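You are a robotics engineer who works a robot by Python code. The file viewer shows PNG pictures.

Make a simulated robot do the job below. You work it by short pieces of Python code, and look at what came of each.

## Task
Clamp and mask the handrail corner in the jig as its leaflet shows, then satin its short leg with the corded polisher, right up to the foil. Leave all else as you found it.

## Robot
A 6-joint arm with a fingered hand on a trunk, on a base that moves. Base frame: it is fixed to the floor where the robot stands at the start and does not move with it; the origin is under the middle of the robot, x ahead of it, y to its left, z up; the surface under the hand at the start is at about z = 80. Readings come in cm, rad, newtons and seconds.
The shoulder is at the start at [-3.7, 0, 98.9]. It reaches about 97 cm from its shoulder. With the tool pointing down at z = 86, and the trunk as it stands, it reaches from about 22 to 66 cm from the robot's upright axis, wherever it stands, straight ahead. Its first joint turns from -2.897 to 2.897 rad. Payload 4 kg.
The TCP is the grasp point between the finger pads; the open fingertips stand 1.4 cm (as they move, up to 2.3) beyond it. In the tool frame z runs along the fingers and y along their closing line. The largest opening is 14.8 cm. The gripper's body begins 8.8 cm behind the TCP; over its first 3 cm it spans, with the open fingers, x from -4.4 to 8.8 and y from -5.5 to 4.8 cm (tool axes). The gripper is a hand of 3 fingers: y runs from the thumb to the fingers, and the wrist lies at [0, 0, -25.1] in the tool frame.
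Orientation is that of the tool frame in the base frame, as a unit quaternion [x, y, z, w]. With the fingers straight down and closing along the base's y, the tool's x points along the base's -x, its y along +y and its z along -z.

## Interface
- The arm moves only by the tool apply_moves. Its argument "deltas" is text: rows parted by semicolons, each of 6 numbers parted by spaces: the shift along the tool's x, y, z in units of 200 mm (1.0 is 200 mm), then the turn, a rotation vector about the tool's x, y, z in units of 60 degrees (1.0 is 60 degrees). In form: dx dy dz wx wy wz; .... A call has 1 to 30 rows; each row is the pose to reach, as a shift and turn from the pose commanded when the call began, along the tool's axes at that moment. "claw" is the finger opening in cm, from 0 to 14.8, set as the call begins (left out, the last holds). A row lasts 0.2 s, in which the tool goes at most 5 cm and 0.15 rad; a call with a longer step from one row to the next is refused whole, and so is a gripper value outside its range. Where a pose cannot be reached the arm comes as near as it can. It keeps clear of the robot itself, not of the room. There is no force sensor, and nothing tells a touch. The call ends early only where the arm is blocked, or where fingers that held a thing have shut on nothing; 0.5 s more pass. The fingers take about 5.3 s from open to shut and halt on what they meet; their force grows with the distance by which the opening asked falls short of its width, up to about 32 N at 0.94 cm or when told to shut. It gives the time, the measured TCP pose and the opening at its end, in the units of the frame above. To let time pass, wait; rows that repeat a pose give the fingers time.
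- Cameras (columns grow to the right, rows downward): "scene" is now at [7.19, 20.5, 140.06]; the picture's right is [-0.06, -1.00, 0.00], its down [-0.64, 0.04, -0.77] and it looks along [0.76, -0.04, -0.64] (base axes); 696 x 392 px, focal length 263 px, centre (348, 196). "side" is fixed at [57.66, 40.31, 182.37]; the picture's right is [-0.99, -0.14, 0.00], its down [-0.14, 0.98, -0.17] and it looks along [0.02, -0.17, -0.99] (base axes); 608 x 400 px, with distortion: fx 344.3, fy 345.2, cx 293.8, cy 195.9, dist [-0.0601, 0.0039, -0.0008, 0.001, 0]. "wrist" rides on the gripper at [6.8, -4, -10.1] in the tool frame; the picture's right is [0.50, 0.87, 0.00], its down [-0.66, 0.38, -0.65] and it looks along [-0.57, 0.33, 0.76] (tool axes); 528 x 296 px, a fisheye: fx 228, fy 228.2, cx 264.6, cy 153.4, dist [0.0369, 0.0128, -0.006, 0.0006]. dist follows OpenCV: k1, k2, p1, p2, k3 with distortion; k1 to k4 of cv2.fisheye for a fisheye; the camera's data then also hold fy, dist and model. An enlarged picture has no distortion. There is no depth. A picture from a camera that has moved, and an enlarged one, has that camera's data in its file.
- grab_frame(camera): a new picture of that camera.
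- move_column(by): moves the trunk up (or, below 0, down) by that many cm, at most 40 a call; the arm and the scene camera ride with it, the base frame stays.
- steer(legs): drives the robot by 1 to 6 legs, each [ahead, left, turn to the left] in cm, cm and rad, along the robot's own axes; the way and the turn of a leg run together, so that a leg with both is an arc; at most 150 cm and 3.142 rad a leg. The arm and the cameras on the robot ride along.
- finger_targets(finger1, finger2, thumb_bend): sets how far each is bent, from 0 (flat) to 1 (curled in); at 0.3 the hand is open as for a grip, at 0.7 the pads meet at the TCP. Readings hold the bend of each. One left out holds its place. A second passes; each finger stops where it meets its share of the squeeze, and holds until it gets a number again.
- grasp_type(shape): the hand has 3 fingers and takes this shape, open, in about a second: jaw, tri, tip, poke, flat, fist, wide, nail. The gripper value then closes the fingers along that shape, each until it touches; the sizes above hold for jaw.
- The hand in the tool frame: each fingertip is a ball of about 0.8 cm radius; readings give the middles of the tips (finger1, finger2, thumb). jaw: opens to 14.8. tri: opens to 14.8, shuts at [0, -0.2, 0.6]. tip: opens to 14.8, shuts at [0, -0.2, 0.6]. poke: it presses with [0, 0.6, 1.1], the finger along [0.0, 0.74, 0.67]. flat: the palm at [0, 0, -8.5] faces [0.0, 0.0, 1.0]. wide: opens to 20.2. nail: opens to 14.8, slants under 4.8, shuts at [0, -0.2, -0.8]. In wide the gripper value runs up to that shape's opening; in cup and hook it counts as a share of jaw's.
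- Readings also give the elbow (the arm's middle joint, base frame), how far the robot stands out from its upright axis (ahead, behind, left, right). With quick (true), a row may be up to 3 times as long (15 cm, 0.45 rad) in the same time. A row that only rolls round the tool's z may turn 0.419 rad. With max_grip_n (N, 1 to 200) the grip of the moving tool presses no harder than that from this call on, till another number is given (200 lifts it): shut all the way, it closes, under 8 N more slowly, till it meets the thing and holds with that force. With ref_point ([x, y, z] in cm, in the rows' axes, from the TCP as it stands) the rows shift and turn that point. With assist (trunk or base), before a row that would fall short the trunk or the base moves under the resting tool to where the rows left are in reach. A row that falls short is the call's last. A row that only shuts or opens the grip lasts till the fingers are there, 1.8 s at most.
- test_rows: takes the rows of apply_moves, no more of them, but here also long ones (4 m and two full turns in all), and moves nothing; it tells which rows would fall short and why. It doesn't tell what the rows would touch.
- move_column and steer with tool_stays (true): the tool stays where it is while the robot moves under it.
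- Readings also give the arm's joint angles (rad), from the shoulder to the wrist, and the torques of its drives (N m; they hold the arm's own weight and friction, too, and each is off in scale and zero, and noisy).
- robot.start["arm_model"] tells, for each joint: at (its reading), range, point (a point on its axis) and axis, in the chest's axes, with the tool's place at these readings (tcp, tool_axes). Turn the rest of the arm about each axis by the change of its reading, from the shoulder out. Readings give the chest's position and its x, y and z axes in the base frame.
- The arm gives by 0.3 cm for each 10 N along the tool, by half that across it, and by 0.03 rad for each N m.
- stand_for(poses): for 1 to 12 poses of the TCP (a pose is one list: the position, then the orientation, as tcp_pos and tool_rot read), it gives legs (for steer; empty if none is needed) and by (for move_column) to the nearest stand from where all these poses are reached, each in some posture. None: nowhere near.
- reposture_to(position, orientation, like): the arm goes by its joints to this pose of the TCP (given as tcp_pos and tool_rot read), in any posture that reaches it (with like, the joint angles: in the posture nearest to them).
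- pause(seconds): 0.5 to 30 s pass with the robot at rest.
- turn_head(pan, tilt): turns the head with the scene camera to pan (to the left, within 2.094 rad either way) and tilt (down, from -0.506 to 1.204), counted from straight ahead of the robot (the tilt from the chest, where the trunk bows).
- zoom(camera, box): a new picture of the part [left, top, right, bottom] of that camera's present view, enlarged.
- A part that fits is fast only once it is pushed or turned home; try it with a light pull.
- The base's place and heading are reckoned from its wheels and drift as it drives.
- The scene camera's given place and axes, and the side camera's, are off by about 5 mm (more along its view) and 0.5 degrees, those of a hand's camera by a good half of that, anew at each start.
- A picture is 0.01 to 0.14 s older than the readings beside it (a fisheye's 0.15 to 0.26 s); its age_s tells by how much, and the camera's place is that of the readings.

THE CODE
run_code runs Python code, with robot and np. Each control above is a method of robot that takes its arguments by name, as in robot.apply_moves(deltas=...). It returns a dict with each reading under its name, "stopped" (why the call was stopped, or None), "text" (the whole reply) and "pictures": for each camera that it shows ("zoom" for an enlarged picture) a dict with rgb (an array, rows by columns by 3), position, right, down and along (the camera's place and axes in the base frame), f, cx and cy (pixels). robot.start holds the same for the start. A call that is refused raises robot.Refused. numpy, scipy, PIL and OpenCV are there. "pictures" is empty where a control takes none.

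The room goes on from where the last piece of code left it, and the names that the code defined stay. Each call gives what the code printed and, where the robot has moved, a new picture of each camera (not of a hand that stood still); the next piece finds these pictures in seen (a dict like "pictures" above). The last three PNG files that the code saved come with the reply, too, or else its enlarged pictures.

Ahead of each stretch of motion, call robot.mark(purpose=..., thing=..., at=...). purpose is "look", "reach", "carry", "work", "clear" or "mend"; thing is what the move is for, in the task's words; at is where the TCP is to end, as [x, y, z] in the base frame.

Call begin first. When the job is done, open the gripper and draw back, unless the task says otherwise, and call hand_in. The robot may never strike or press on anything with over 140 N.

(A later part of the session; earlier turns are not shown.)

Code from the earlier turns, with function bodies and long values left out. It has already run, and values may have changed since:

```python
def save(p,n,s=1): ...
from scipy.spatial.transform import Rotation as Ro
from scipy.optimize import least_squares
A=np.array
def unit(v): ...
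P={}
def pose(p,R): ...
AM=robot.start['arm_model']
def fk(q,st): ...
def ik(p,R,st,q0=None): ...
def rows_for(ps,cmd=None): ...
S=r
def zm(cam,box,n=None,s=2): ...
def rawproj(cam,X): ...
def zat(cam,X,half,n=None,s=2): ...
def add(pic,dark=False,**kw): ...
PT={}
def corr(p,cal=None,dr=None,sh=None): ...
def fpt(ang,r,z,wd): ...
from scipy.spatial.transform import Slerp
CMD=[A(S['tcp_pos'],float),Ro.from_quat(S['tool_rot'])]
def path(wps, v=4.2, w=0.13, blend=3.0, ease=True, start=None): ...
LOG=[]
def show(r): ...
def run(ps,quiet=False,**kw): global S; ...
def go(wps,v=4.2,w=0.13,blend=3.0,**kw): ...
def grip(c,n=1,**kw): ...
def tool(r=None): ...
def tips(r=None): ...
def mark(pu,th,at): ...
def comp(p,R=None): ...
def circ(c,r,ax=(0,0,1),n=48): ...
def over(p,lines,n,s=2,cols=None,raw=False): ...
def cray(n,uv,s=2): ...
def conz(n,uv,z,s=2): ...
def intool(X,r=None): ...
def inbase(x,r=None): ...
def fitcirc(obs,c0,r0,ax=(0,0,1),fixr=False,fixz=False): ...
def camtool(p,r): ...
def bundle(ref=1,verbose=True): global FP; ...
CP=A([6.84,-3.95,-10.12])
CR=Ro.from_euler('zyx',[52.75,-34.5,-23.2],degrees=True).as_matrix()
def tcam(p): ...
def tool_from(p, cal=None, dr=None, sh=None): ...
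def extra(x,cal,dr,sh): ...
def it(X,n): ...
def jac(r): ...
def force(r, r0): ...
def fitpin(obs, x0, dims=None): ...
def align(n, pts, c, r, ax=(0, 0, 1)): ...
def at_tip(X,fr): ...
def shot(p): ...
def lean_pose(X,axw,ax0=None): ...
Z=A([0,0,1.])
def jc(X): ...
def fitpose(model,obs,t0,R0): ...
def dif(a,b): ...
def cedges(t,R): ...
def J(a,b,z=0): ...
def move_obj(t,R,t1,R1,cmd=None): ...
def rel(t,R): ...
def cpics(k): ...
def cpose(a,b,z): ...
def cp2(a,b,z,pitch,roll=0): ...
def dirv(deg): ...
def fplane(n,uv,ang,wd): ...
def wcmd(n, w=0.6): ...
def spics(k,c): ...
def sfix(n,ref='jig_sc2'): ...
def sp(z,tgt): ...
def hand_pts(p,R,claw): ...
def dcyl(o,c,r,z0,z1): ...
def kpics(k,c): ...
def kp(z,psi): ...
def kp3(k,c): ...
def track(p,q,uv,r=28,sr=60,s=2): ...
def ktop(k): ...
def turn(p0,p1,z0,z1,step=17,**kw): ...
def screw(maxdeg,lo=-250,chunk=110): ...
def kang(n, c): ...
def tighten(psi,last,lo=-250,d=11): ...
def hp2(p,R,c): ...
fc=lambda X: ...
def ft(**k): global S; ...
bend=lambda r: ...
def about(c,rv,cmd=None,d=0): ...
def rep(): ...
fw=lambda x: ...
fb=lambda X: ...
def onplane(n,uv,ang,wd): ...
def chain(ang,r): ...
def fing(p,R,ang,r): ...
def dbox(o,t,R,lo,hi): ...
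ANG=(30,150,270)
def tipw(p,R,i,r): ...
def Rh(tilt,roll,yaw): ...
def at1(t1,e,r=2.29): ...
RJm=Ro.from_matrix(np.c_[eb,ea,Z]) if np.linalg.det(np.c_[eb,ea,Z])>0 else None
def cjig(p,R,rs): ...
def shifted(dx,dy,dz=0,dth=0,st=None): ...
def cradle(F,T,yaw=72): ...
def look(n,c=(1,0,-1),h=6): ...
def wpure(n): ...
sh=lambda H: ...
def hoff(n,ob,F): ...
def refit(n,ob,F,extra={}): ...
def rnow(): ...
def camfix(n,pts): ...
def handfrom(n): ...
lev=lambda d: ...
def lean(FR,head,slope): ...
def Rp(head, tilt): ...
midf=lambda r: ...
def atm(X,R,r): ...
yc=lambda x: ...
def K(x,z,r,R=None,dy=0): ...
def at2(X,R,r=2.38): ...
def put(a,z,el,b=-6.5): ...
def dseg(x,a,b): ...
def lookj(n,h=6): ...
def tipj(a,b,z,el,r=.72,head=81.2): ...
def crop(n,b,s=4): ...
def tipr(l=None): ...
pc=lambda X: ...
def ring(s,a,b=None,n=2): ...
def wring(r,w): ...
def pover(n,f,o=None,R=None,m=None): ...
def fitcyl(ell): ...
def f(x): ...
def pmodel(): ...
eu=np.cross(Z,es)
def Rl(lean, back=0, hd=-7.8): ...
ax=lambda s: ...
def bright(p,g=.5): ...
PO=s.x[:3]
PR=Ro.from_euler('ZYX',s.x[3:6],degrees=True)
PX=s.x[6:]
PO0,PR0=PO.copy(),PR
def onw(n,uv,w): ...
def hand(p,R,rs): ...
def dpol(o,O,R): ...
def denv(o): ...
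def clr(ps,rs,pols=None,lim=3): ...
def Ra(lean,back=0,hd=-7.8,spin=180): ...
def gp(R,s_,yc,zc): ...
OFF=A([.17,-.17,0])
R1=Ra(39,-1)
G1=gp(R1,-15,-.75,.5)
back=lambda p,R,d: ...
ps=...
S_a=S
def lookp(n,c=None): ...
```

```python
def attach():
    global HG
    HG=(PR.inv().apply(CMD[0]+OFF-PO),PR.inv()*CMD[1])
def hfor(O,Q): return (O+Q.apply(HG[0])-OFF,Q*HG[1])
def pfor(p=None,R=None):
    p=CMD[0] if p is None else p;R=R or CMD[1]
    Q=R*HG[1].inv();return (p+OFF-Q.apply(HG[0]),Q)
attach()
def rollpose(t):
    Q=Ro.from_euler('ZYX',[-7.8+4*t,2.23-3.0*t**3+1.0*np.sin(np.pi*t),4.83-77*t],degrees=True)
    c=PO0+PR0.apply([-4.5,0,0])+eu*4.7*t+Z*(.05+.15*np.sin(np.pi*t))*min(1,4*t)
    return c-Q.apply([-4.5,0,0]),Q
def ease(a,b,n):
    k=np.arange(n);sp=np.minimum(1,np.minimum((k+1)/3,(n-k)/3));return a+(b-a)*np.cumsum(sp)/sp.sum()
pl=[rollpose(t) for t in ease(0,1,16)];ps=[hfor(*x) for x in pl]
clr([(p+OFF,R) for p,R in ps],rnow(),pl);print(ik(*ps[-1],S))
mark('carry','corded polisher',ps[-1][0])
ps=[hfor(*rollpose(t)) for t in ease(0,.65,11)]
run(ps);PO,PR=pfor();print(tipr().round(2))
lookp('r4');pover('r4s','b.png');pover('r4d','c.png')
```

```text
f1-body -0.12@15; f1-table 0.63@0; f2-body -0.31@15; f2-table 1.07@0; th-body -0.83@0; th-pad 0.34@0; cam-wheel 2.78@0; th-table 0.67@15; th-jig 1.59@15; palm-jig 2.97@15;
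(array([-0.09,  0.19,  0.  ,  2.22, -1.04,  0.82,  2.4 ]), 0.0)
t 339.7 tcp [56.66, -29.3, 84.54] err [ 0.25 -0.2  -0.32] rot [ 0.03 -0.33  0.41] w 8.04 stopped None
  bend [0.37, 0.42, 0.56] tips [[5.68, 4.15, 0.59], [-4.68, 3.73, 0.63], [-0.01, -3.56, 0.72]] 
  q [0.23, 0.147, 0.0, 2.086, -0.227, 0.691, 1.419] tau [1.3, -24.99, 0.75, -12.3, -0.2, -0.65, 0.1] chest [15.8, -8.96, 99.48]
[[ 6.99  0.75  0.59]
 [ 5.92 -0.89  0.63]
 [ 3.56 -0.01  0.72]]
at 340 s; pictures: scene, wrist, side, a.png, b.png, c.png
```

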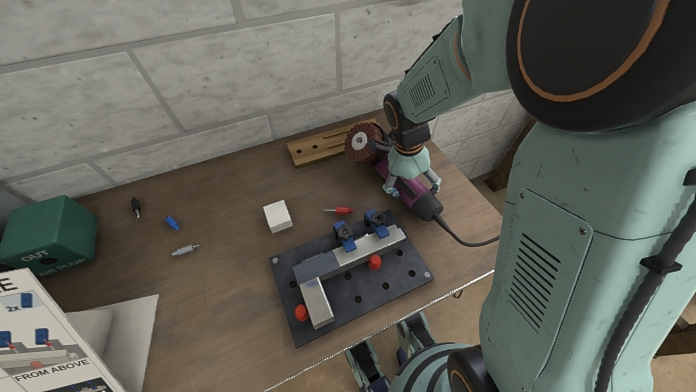

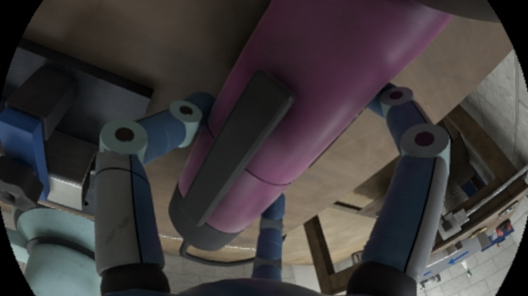

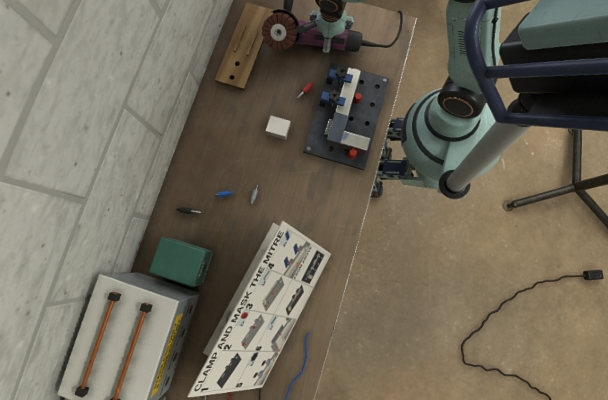

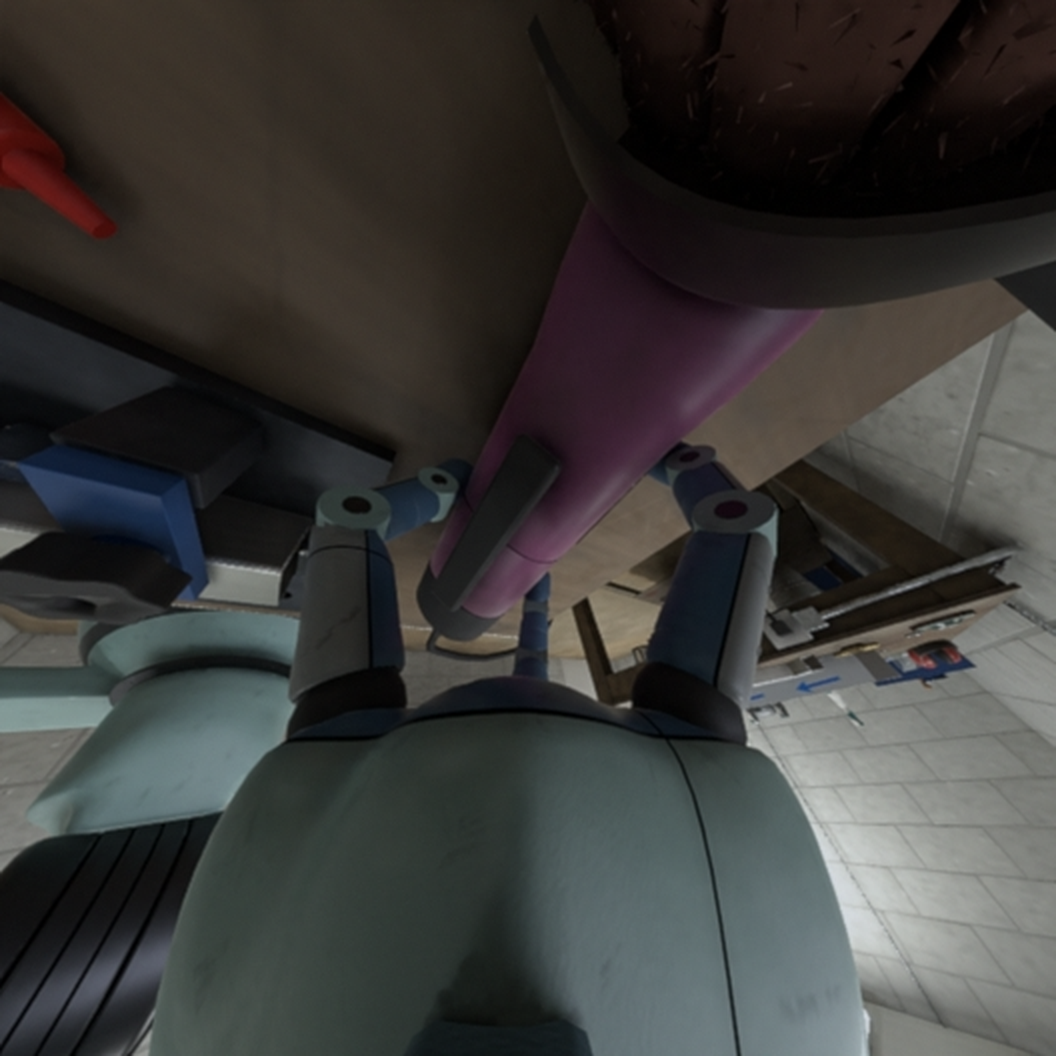

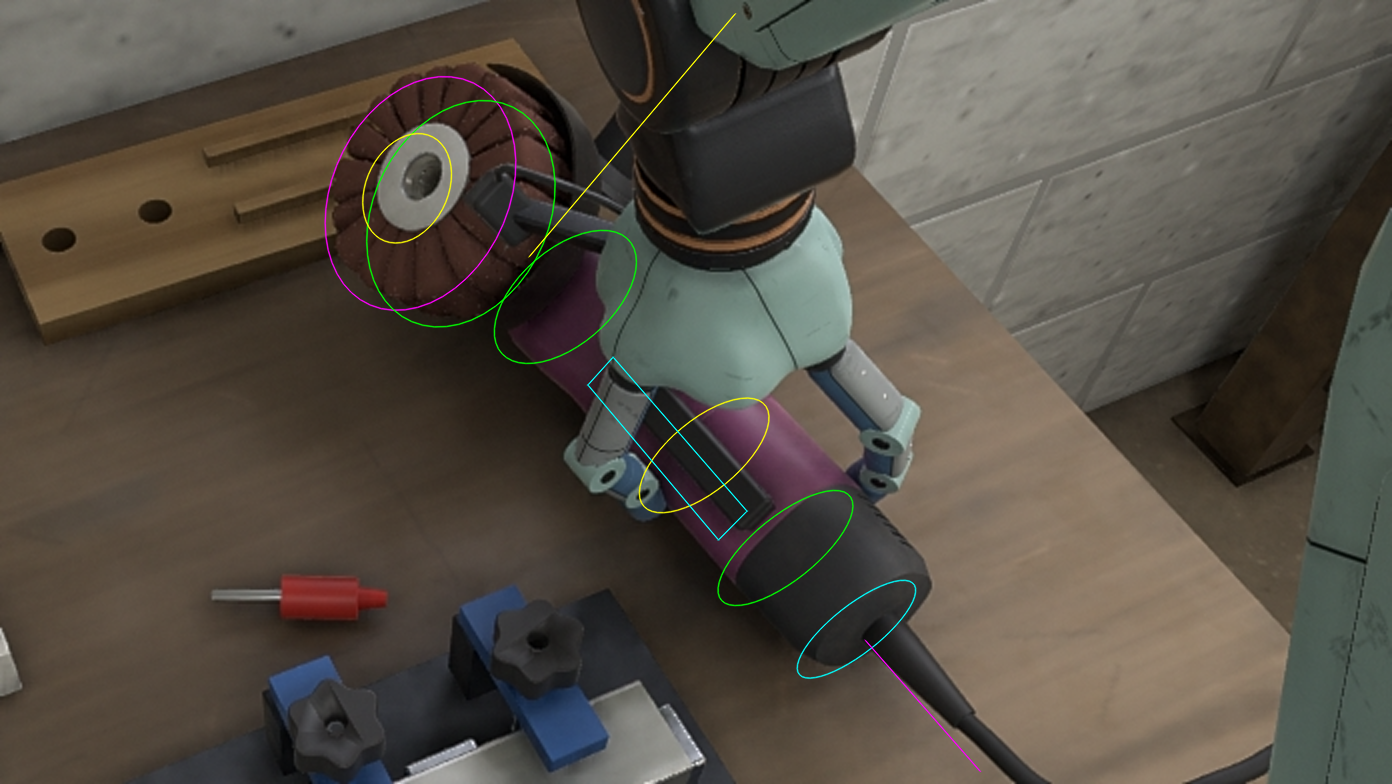

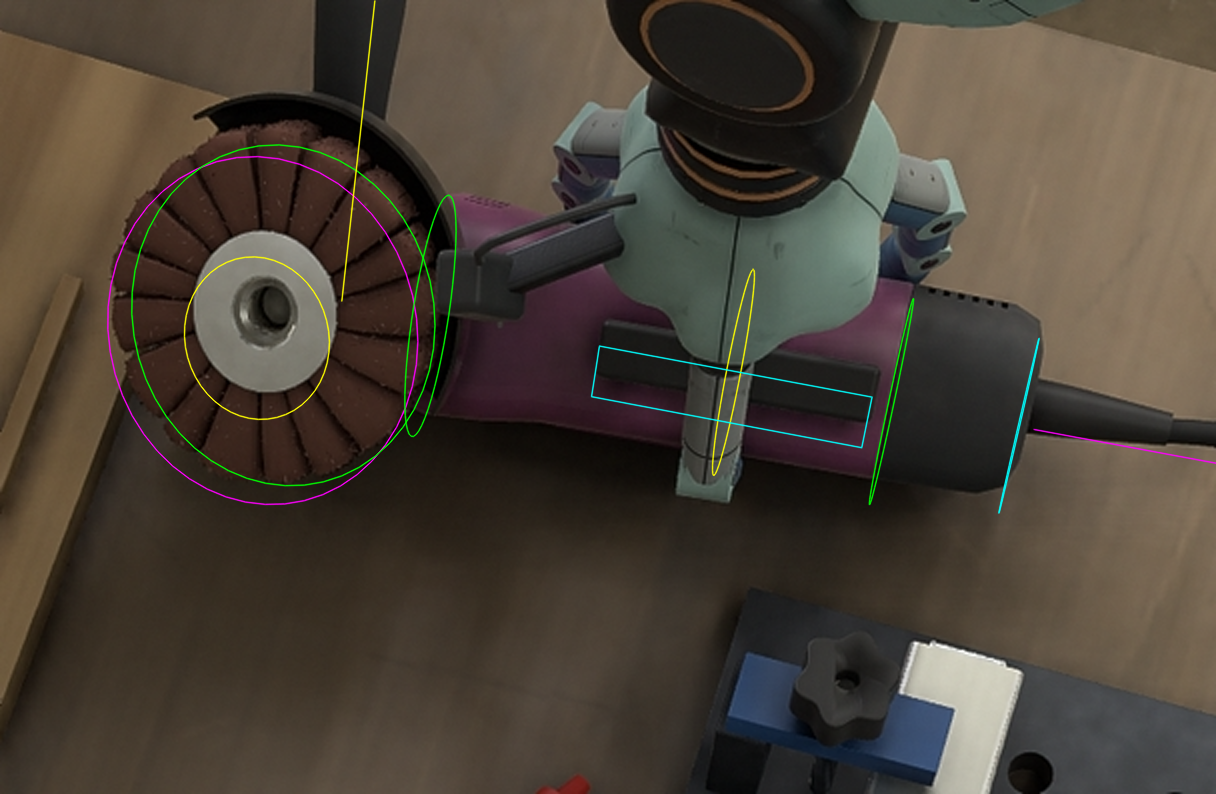

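```python
def frames(st):
    q=A(st['joint angles'],float);R=Ro.identity();t=np.zeros(3);C=Ro.from_matrix(A(st['chest axes']).T);out=[]
    for i in range(7):
        a_=A(AM['axis'][i]);pt=A(AM['point'][i])
        if np.linalg.norm(a_)<.1: out.append(None);continue
        p_=C.apply(R.apply(pt)+t);aw=(C*R).apply(a_)
        Ri=Ro.from_rotvec(a_*(q[i]-AM['at'][i]));t=R.apply(pt-Ri.apply(pt))+t;R=R*Ri
        out.append((p_,aw,C*R))
    return out
def gfeat(st,i):
    F=frames(st);Rt=Ro.from_quat(st['tool_rot']);aw=F[i][1]
    v={1:unit(F[3][0]-F[1][0]),3:unit(F[5][0]-F[3][0]),5:Rt.apply([0,0,1])}
    return [np.cross(x,Z)@aw for k,x in v.items() if k>=i]
IDX=[0,1,3,4,5,6];GM={}
def sg(k,i):
    for j in range(k,0,-1):
        d=LOG[j]['joint angles'][i]-LOG[j-1]['joint angles'][i]
        if abs(d)>.004: return np.sign(d)
    return 0
for i in IDX:
    X=A([gfeat(l,i)+[1,sg(k,i)] for k,l in enumerate(LOG[:-2])]);y=A([l['joint torques'][i] for l in LOG[:-2]])
    r=least_squares(lambda c:X@c-y,np.linalg.lstsq(X,y,rcond=None)[0],loss='cauchy',f_scale=.4 if i<4 else .1);GM[i]=r.x;print(i,r.x.round(2),np.median(np.abs(r.fun)).round(2))
def wrench(k=None):
    k=len(LOG)-1 if k is None else k;l=LOG[k]
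    d=A([l['joint torques'][i]-GM[i]@(gfeat(l,i)+[1,sg(k,i)]) for i in IDX]);W=1/A([.6,.7,.6,.12,.12,.05])
    Jm=jac(l)[:,IDX].T*W[:,None];x=np.linalg.solve(Jm.T@Jm+np.diag([1/6**2]*2+[1/30**2]+[1/1.**2]*3),Jm.T@(d*W))
    return x.round(2)   # force (N) and moment (Nm, about the TCP) that the tool exerts
for k in range(len(LOG)-8,len(LOG)): print(k,wrench(k))
print('corner',wrench(25),wrench(26))
PM={'hub':(0,0,PX[1]),'RL':(PX[3],PX[6],PX[5]),'RR':(PX[3],-PX[6],PX[5]),'FL':(PX[2],PX[6],PX[4]),'FR':(PX[2],-PX[6],PX[4])}
def fitpol(pts,sil={},rim={},O=None,Q=None):
    O=PO if O is None else O;Q=Q or PR
    def f(x):
        R=Ro.from_rotvec(x[3:])*Q;o=x[:3];res=[]
        for n,L in sil.items():
            for uv in L:
                c,d=cray(n,uv);c=R.inv().apply(c-o)[1:];d=unit(R.inv().apply(d)[1:]);res.append(abs(c@A([-d[1],d[0]]))-3.3)
        for n,D in pts.items():
            for k,uv in D.items():
                c,d=cray(n,uv);res+=list(np.cross(R.apply(PM[k])+o-c,d))
        for n,L in rim.items():
            for uv in L:
                c,d=cray(n,uv);c=R.inv().apply(c-o);d=R.inv().apply(d);X=c+d*(PX[1]-c[2])/d[2];res.append(np.hypot(*X[:2])-PX[11])
        return A(res)
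    s=least_squares(f,np.r_[O,0,0,0],loss='soft_l1',f_scale=.1);R=Ro.from_rotvec(s.x[3:])*Q
    print('fit',s.x[:3].round(2),R.as_euler('ZYX',degrees=True).round(1),'sd',s.fun.std().round(2),'max',np.abs(s.fun).max().round(2));return s.x[:3],R
print(PO,PR.as_euler('ZYX',degrees=True))
PO,PR=fitpol({'r4d':{'hub':(265,311),'FR':(606,321),'RR':(879,369),'RL':(869,421)},'r4s':{'hub':(423,177),'RR':(768,499),'RL':(739,526)},'r4':{'FL':(520,434),'FR':(560,461),'RR':(456,610)}},
 {'r4d':[(880,484),(920,286),(560,422)],'r4':[(547,560),(640,470),(480,450)]})
print([ax(s_).round(2) for s_ in (0,-4.5,-24)])
```

```text
0 [20.13  5.08  2.28  0.55  0.06] 0.25
1 [28.24 11.92  2.02  1.1   0.04] 0.64
3 [10.42  1.62 -0.36  0.  ] 0.44
4 [ 1.07 -0.01 -0.01] 0.06
5 [1.12 0.16 0.  ] 0.08
6 [-0.02  0.01] 0.03
178 [  2.07   1.42 -28.58  -0.53   0.34  -0.05]
179 [ 2.29 -1.25 -9.47  0.23  0.07  0.01]
180 [ 2.16  0.7  -2.44 -0.1   0.64  0.02]
181 [-0.29  0.84 -0.04 -0.25 -0.06 -0.11]
182 [-1.57 -0.13  0.55 -0.07 -0.33 -0.26]
183 [-0.91  2.39 -1.42 -0.23 -0.3  -0.27]
184 [-0.82 -2.76 -2.05 -0.21 -0.19 -0.23]
185 [ 2.31 -0.91 10.9   0.31 -0.28 -0.08]
corner [-1.01 -1.38  8.71  0.34 -0.09  0.07] [-1.11 -0.11  9.24 -0.2  -0.19 -0.09]
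[ 71.53 -29.96  83.5 ] [ -5.2    2.3  -45.22]
fit [ 71.5  -30.3   83.34] [ -4.1   2.7 -40.5] sd 0.11 max 0.43
[array([ 71.5 , -30.3 ,  83.34]), array([ 67.01, -29.98,  83.55]), array([ 47.58, -28.6 ,  84.45])]
at 340 s; pictures: none, as the robot has not moved
```

```python
attach()
c0=ax(-4.5);e0=PR.as_euler('ZYX',degrees=True)
def pz(e,c):
    Q=Ro.from_euler('ZYX',e,degrees=True);return A(c)-Q.apply([-4.5,0,0]),Q
e1=A([-3.5,-.2,-66]);c1=c0+eu*1.6+[0,0,-.2]
pl=[pz(e0+(e1-e0)*t,c0+(c1-c0)*t) for t in ease(0,1,7)];psA=[hfor(*x) for x in pl]
clr([(p+OFF,R) for p,R in psA],rnow(),pl)
O2,Q2=pz([-3.5,-.8,-76],c0+eu*2.25)
R2=Ra(13,.8,-3.5);G2=O2+Q2.apply([-12.3,0,0])-R2.apply([0,-.75,-1.1])
clr([(G2,R2)],[6.8,6.8,6.8],[(O2,Q2)]);clr([(G2,R2)],[6.8,6.8,5.0],[(O2,Q2)])
print(psA[-1][1].inv().apply(pl[-1][0]+pl[-1][1].apply([-15,0,0])-psA[-1][0]-OFF))
```

```text
f1-body -0.44@6; f2-body -0.92@0; th-body -0.74@6; th-pad 0.76@0; th-table 0.75@6; cam-wheel 2.87@0; th-jig 1.71@6; palm-jig 2.96@6;
f1-body -0.34@0; f1-table 0.21@0; f2-body -0.01@0; f2-table 0.05@0; th-body 1.70@0; th-pad 1.06@0; th-table 2.43@0; cam-handle 2.12@0;
f1-body -0.34@0; f1-table 0.21@0; f2-body -0.01@0; f2-table 0.05@0; th-body 0.34@0; th-pad -0.36@0; th-table 2.02@0; cam-handle 2.12@0;
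[-0.   -0.19  0.8 ]
at 340 s; pictures: none, as the robot has not moved
```

```python
e1=A([-3.5,0,-69]);c1=c0+eu*1.8+[0,0,-.15]
pl=[pz(e0+(e1-e0)*t,c0+(c1-c0)*t) for t in ease(0,1,7)];psA=[hfor(*x) for x in pl]
pA,RA_=psA[-1];cA=pA+RA_.apply([0,0,.75])
R2=Ra(13,0,-3.5);cB=O2+Q2.apply([-13,0,0])-OFF
sl=Slerp([0,1],Ro.concatenate([RA_,R2]));psB=[];n=17
for i in range(1,n+1):
    t=i*.2;u=np.interp(t,[0,.6,1.2,2.8,3.2,3.4],[0,.02,.15,.88,.98,1]);R=sl(u)
    c=cA+(cB-cA)*u
    psB.append((c-R.apply([0,np.interp(t,[0,.8,3.4],[0,-1.1,-.85]),np.interp(u,[0,.5,1],[.75,.4,-.4])]),R))
for i in (2,4,6,8,10,12,14,16): clr([(psB[i][0]+OFF,psB[i][1])],[7.3,7.3,min(7.3,3.2+1.4*(i+1)*.2)],[(O2,Q2)])
mark('carry','corded polisher',pA);run(psA);print(tipr().round(2),wrench())
mark('reach','corded polisher',psB[-1][0]);run(psB,claw=13);print(tipr().round(2),wrench())
PO,PR=O2,Q2
lookp('r5');pover('r5s','b.png');pover('r5d','c.png')
```

```text
f1-body 0.74@0; f2-body 0.95@0; th-body -1.43@0; th-pad -0.37@0; th-table 0.94@0; th-jig 1.96@0; cam-wheel 2.76@0;
f1-body 0.94@0; f2-body 1.17@0; th-body -1.09@0; th-pad -0.49@0; th-table 0.93@0; th-jig 2.33@0; cam-wheel 2.97@0;
f1-body 0.81@0; f2-body 1.06@0; th-body -0.44@0; th-pad -0.35@0; th-table 0.93@0; th-jig 2.57@0;
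f1-body 0.64@0; f2-body 0.91@0; th-body 0.26@0; th-pad -0.14@0; th-table 1.25@0; th-jig 2.63@0;
f1-body 0.45@0; f2-body 0.73@0; f2-table 2.98@0; th-body 0.95@0; th-pad 0.29@0; th-table 1.69@0; th-jig 2.82@0;
f1-body 0.26@0; f1-table 1.95@0; f2-body 0.55@0; f2-table 1.91@0; th-body 1.56@0; th-pad 0.88@0; th-table 2.27@0;
f1-body 0.11@0; f1-table 1.12@0; f2-body 0.39@0; f2-table 1.10@0; th-body 1.99@0; th-pad 1.30@0; th-table 2.88@0; cam-handle 2.94@0;
f1-body 0.01@0; f1-table 0.73@0; f2-body 0.30@0; f2-table 0.73@0; th-body 2.03@0; th-pad 1.34@0; cam-handle 2.35@0;
t 341.5 tcp [56.78, -27.15, 83.9] err [ 0.16 -0.13 -0.24] rot [-0.19  0.03  0.4 ] w 8.03 stopped None
  bend [0.37, 0.42, 0.56] tips [[5.58, 3.99, 0.54], [-4.7, 3.69, 0.59], [-0.02, -3.73, 0.71]] 
  q [-0.115, 0.215, 0.0, 2.222, -1.07, 0.845, 2.452] tau [-0.79, -26.28, 0.72, -10.58, -1.24, 0.92, 0.13] chest [15.81, -8.97, 99.48]
[[ 6.83  0.67  0.54]
 [ 5.92 -0.85  0.59]
 [ 3.73 -0.02  0.71]] [ 1.98  2.69 14.76  0.78 -0.44  0.16]
t 345.3 tcp [58.72, -28.1, 82.85] err [ 0.1 -0.3 -0. ] rot [-0.02 -0.1   0.37] w 13.06 stopped None
  bend [0.35, 0.35, 0.35] tips [[6.31, 3.69, 0.55], [-6.36, 3.78, 0.5], [0.01, -7.29, 0.63]] 
  q [0.412, 0.291, 0.0, 1.932, 0.365, 0.878, 0.808] tau [0.36, -21.24, 0.54, -7.08, 0.87, 0.92, 0.11] chest [15.79, -8.97, 99.48]
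[[ 7.31  0.04  0.55]
 [ 7.4  -0.09  0.5 ]
 [ 7.29  0.01  0.63]] [ 1.3   1.97 -2.6   0.67  0.11 -0.11]
at 345 s; pictures: scene, wrist, side, a.png, b.png, c.png
```

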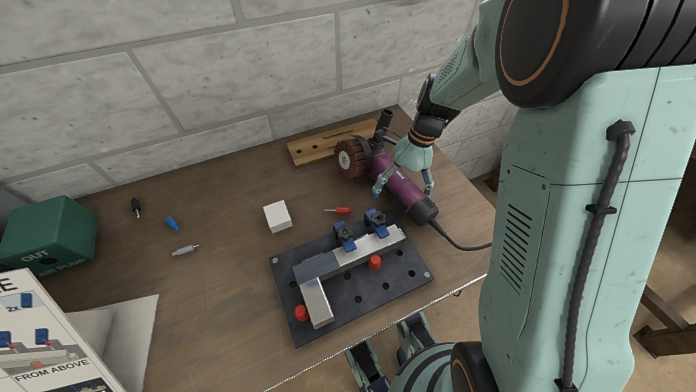

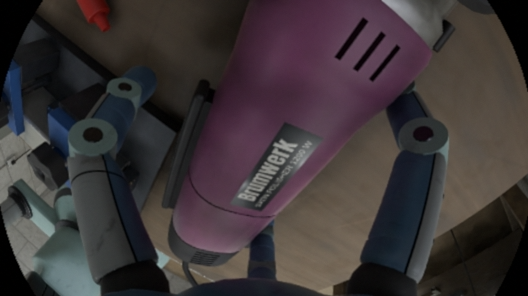

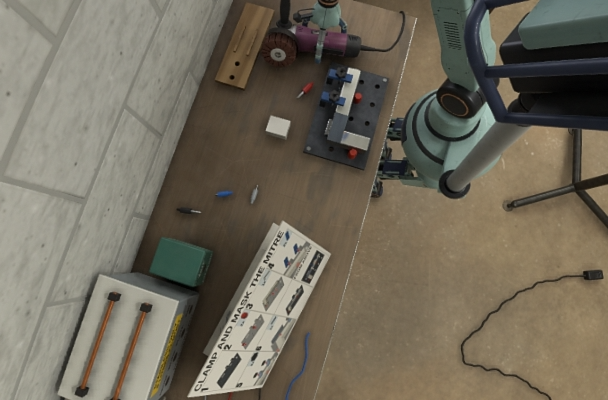

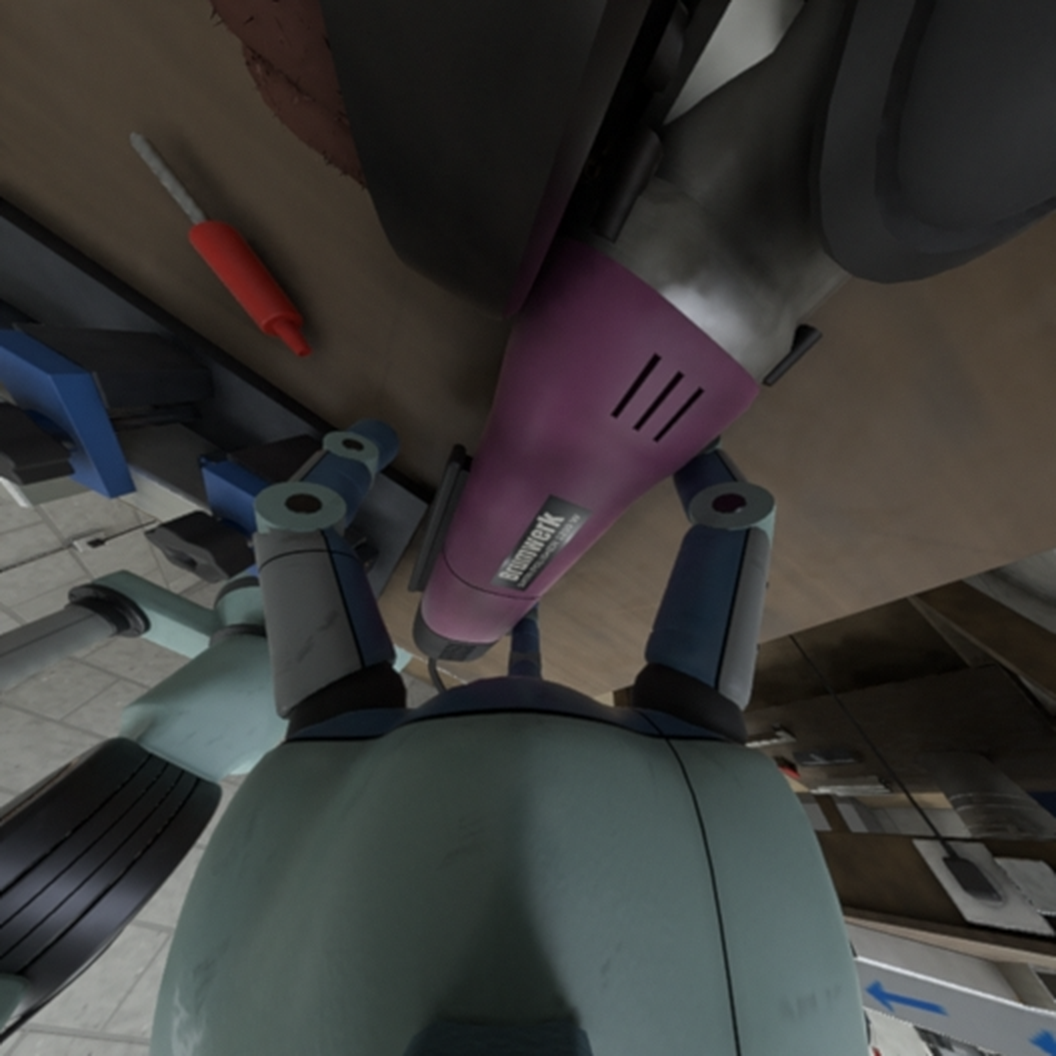

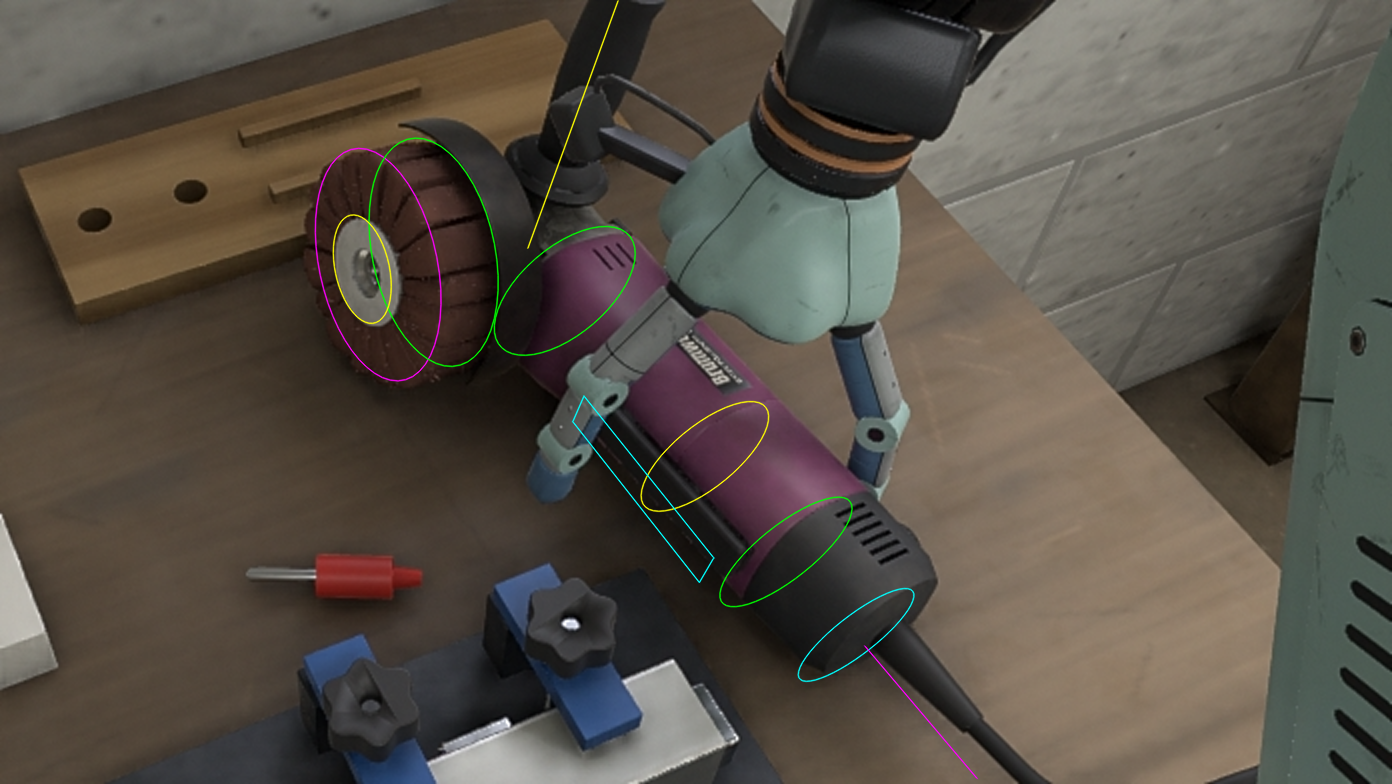

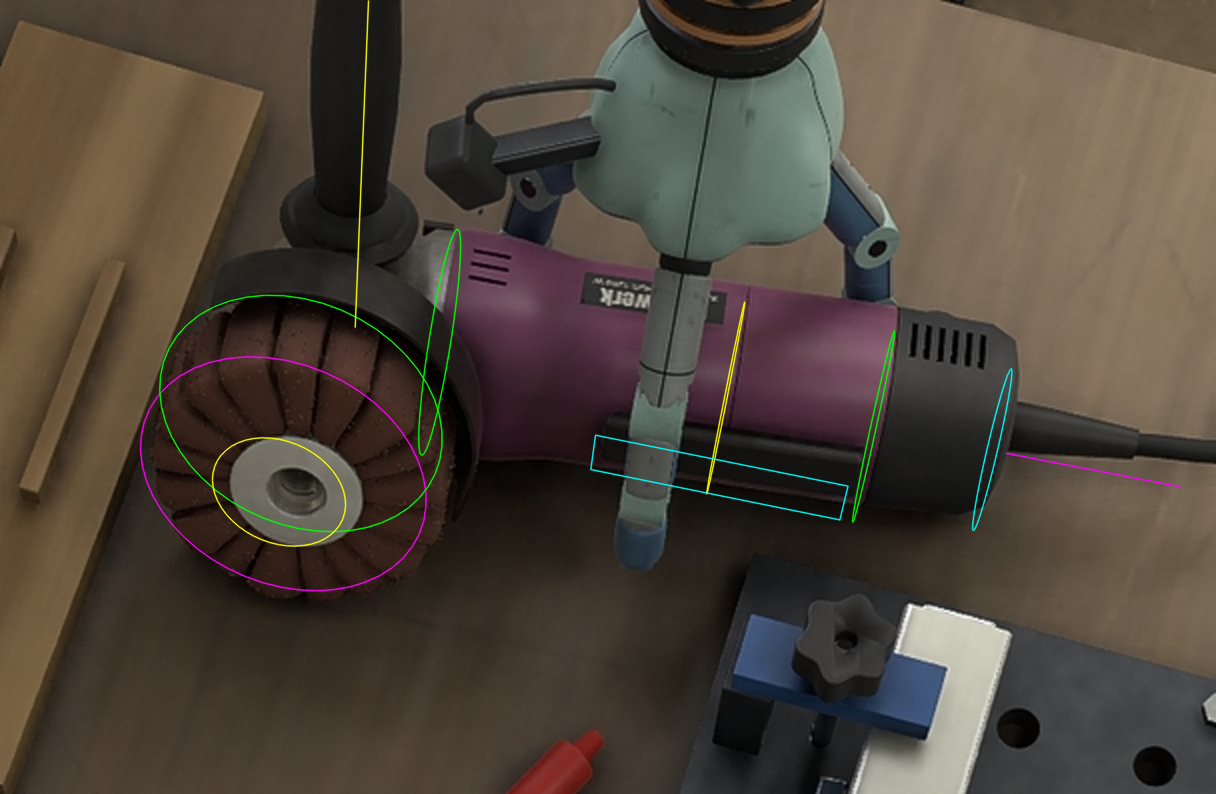

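```python
P['r5z']=zat('wrist',ax(-14)+[0,1.5,0],7);wcmd('r5z');save(bright(P['r5z'],.55),'a.png',2)
save(bright(P['r5s'],.55),'b.png',2);save(bright(P['r5d'],.55),'c.png',2)
# right-hand label corners in the polisher's frame, from the first pose
def onbody(n,uv,O,Q,u=-3.2):
    c,d=cray(n,uv);c=Q.inv().apply(c-O);d=Q.inv().apply(d);return c+d*(u-c[1])/d[1]
for k,uv in dict(bRT=(189,510),bRB=(142,432),bFT=(30,821)).items(): print(k,onbody('r1z',uv,PO0,PR0))
print(onbody('r1',(345,588),PO0,PR0))
```

```text
bRT [-14.41  -3.2    1.11]
bRB [-14.43  -3.2   -0.64]
bFT [-9.32 -3.2   0.94]
[-9.33 -3.2  -0.69]
at 345 s; pictures: a.png, b.png, c.png
```

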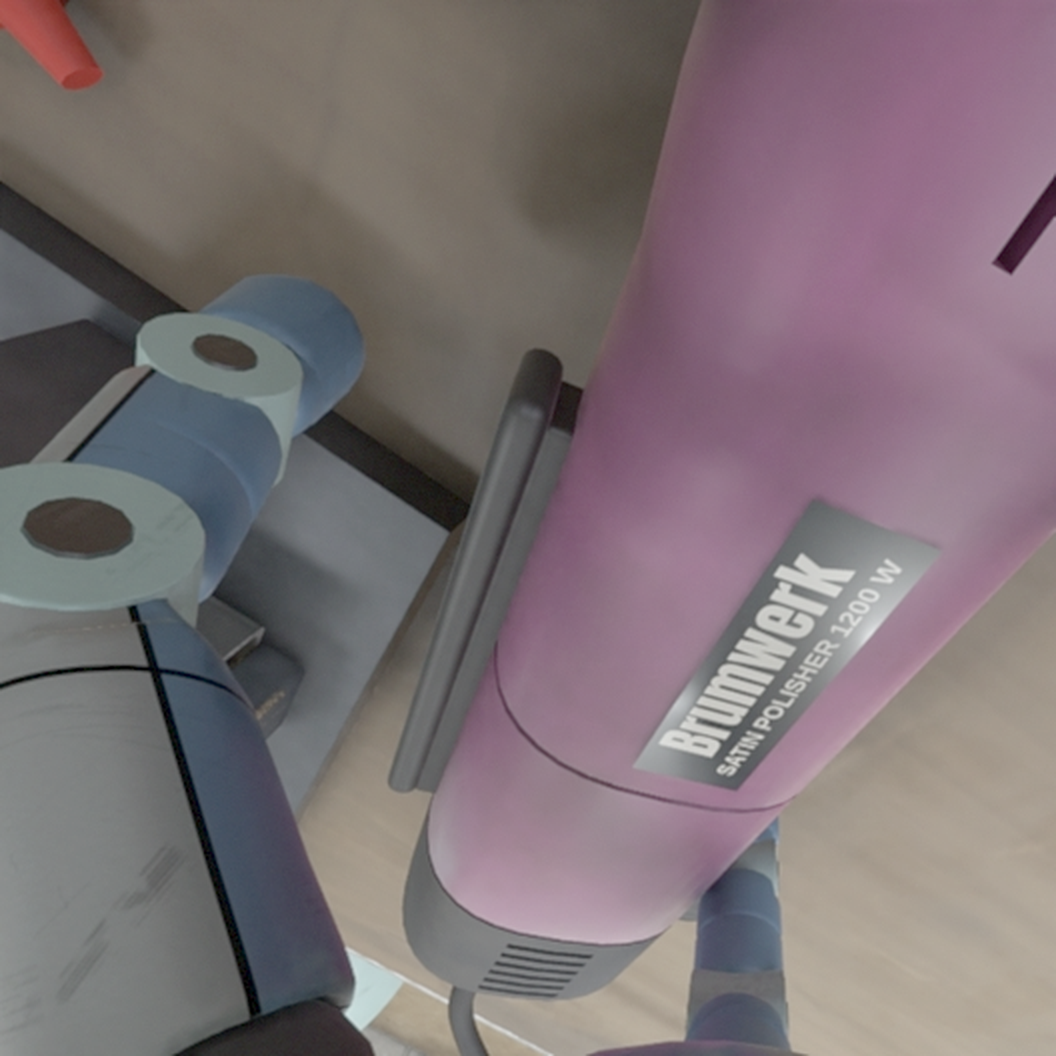

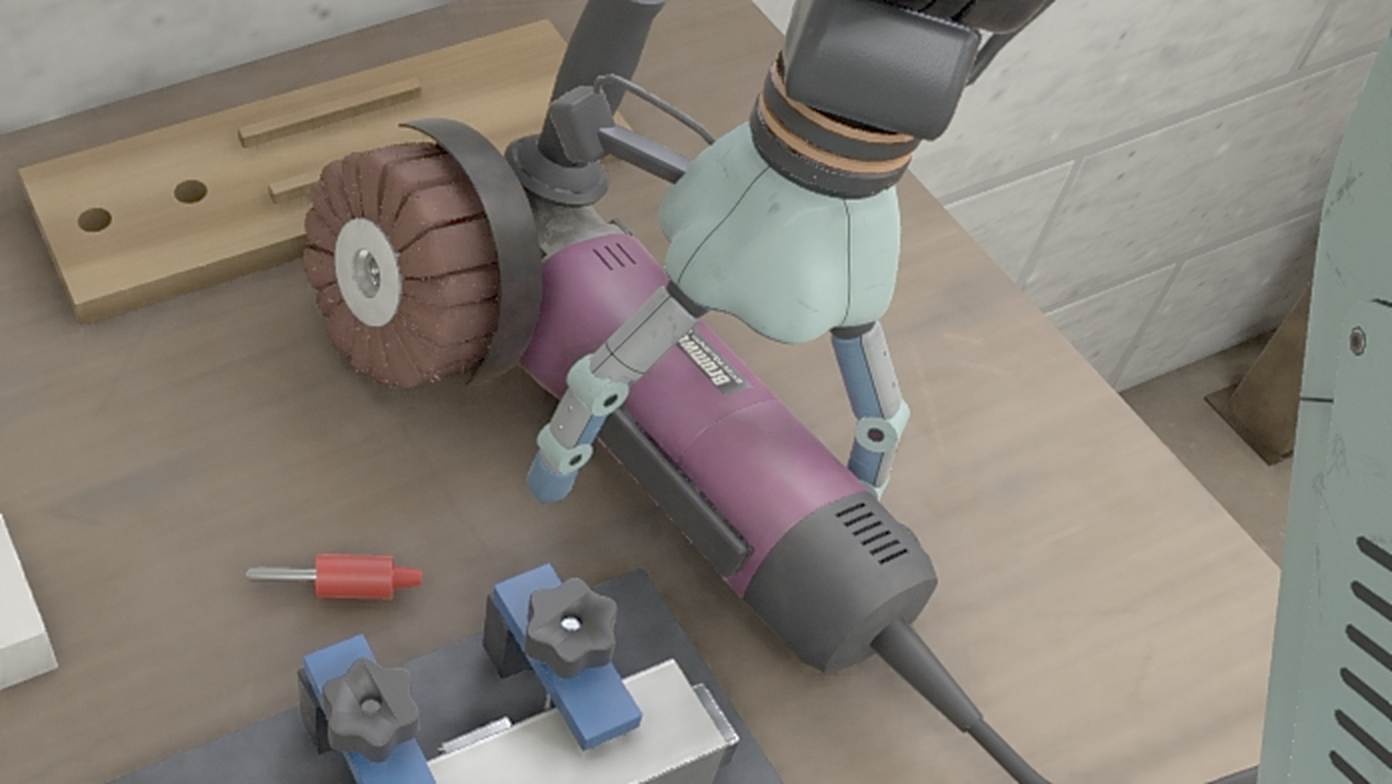

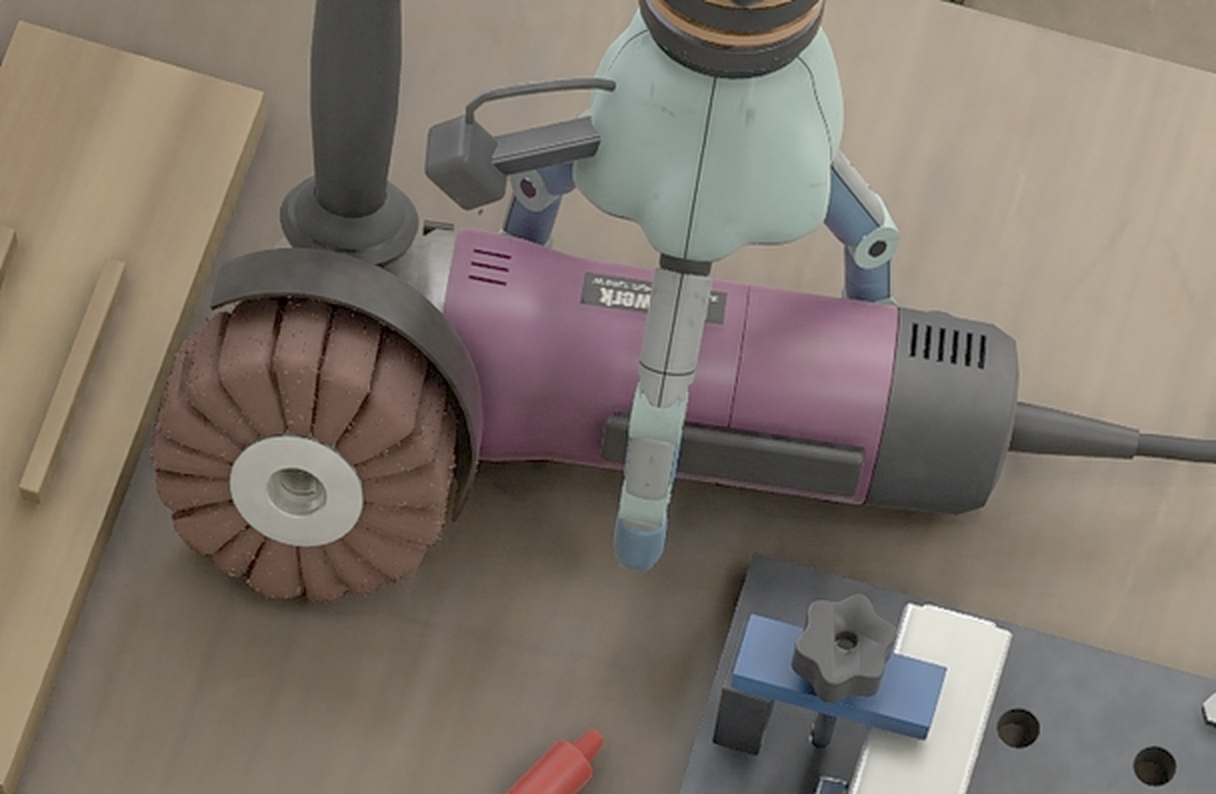

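```python
PM.update(bRT=(-14.3,-3.2,.9),bRB=(-14.3,-3.2,-.9),bFT=(-9.25,-3.2,.9),bFB=(-9.25,-3.2,-.9))
PO,PR=fitpol({'r5d':{'hub':(297,490),'FR':(604,424),'RR':(861,457),'RL':(855,496),'bFB':(586,273),'bFT':(583,304),'bRB':(726,294),'bRT':(723,324)},
 'r5s':{'hub':(368,272),'RR':(749,549),'RL':(731,577),'bRB':(753,386),'bRT':(721,395)},
 'r5z':{'bFT':(816,497),'bFB':(940,549),'bRT':(635,766),'bRB':(737,790),'FR':(505,410),'RR':(388,787)}},
 {'r5d':[(897,307),(866,502),(749,286)],'r5z':[(800,795),(1056,522),(497,640),(580,400)],'r5s':[(777,402),(867,490)]},
 {'r5d':[(230,484),(364,497),(292,435),(303,546)],'r5s':[(335,258),(402,285),(358,218),(378,326)]})
print([ax(s_).round(2) for s_ in (0,-4.5,-24)])
print('wheel low',[(PR.apply(wring(r,w))+PO)[:,2].min().round(2) for r,w in((5.25,4.4),(5.25,5),(5.5,4.5))])
clr([tool()],rnow());p,R=tool();print([R.inv().apply(ax(s_)-p).round(2) for s_ in(-6,-12.3,-19)])
pover('r5d','a.png')
```

```text
fit [ 71.7  -27.77  83.57] [  0.1  -1.1 -72.6] sd 0.09 max 0.26
[array([ 71.7 , -27.77,  83.57]), array([ 67.2 , -27.77,  83.49]), array([ 47.7 , -27.8 ,  83.12])]
wheel low [np.float64(79.88), np.float64(80.06), np.float64(79.67)]
f1-body -0.05@0; f1-table 0.74@0; f2-body -0.46@0; f2-table 0.70@0; th-body 2.45@0; th-pad 1.78@0; cam-handle 2.74@0;
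[array([ 6.95, -0.82, -0.42]), array([ 0.66, -0.45, -0.4 ]), array([-6.03, -0.06, -0.37])]
at 345 s; pictures: a.png
```

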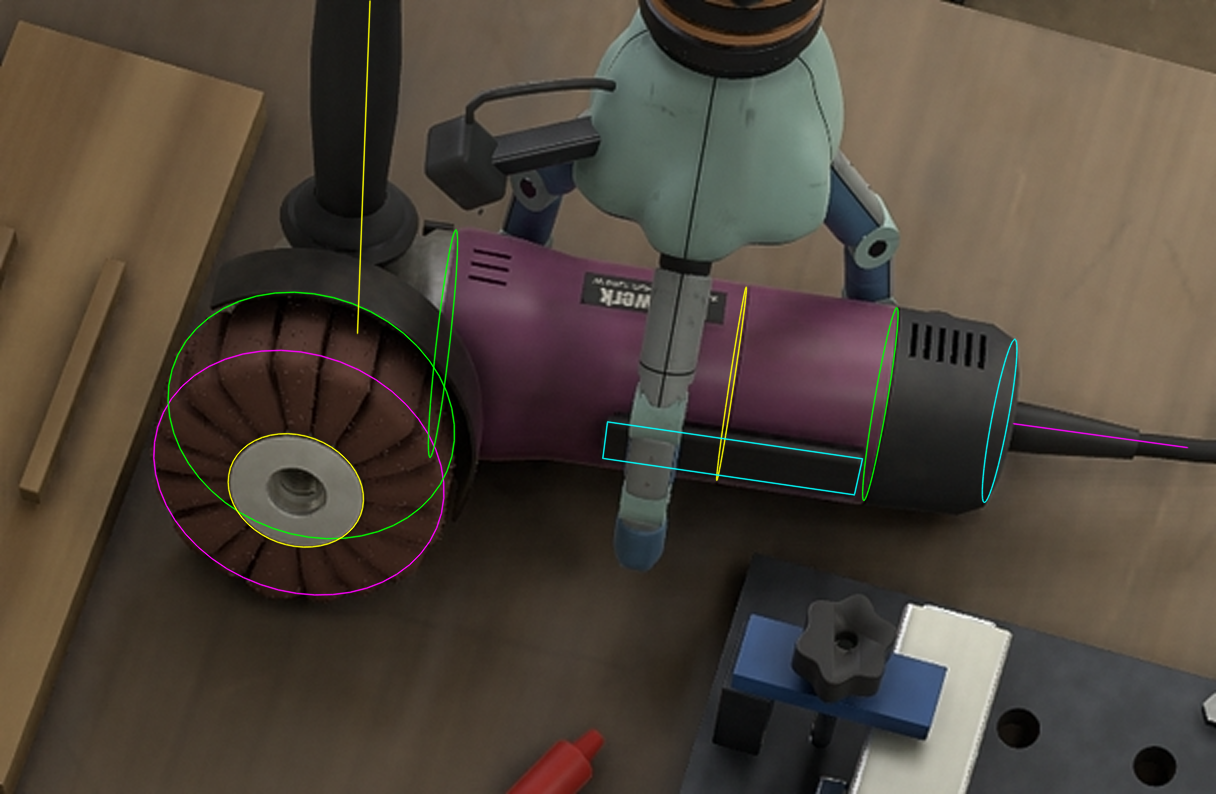

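```python
R2=Ra(15,0,0.5);G2=gp(R2,-12.3,-.6,-1.0)
clr([(G2,R2)],[7.3,7.3,7.3]);clr([(G2,R2)],[6.8,6.8,5.1])
OFF=A([.13,-.22,0])
mark('reach','corded polisher',G2)
go([((CMD[0]+G2-OFF)/2+[0,-.15,.15],Ra(14,0,-.5)),(G2-OFF+[0,0,.05],R2)],v=.5,w=.04,max_grip_n=3);print(tipr().round(2),wrench())
ft(finger1=bend(6.3),finger2=bend(6.0),thumb_bend=bend(4.3));print(tipr().round(2),wrench())
P['r6']=zat('wrist',ax(-14)+[0,1.5,0],7);wcmd('r6');save(bright(P['r6'],.55),'a.png',2)
P['r6s']=zat('scene',ax(-13)+[0,0,2],17,'b.png');P['r6d']=zat('side',ax(-13)+[2,0,0],17,'c.png');pover('r6d','c.png')
```

```text
f1-body -0.40@0; f1-table -0.02@0; f2-body 0.06@0; f2-table -0.02@0; th-body 2.19@0; th-pad 1.53@0; th-table 2.81@0; cam-guard 2.86@0; cam-handle 2.42@0;
f1-body -0.53@0; f1-table 0.04@0; f2-body -0.12@0; f2-table 0.04@0; th-body 0.56@0; th-pad -0.14@0; th-table 2.24@0; cam-guard 2.86@0; cam-handle 2.42@0;
t 346.8 tcp [59.42, -28.11, 82.34] err [ 0.15 -0.22  0.07] rot [-0.29 -0.14 -0.29] w 12.93 stopped None
  bend [0.35, 0.36, 0.35] tips [[6.23, 3.68, 0.62], [-6.25, 3.24, 0.68], [0.01, -7.29, 0.63]] 
  q [0.417, 0.326, 0.0, 1.89, 0.379, 0.916, 0.738] tau [0.39, -21.91, 0.87, -7.11, 0.26, -0.01, -0.15] chest [15.76, -8.94, 99.48]
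[[7.24 0.07 0.62]
 [7.03 0.32 0.68]
 [7.29 0.01 0.63]] [ 1.17  1.63 -4.94 -0.19 -0.18  0.07]
t 347.7 tcp [59.46, -28.13, 82.34] err [ 0.19 -0.24  0.07] rot [-0.29 -0.29 -0.08] w 10.41 stopped None
  bend [0.35, 0.36, 0.36] tips [[6.25, 3.79, 0.59], [-6.36, 3.39, 0.57], [-0.03, -6.37, 0.83]] 
  q [0.415, 0.328, 0.0, 1.888, 0.375, 0.918, 0.737] tau [0.89, -21.5, 0.67, -6.1, 0.41, 0.34, -0.03] chest [15.77, -8.95, 99.48]
[[ 7.31  0.16  0.59]
 [ 7.2   0.24  0.57]
 [ 6.37 -0.03  0.83]] [-0.79  1.8  -5.48  0.11 -0.43 -0.12]
at 348 s; pictures: scene, wrist, side, a.png, b.png, c.png
```

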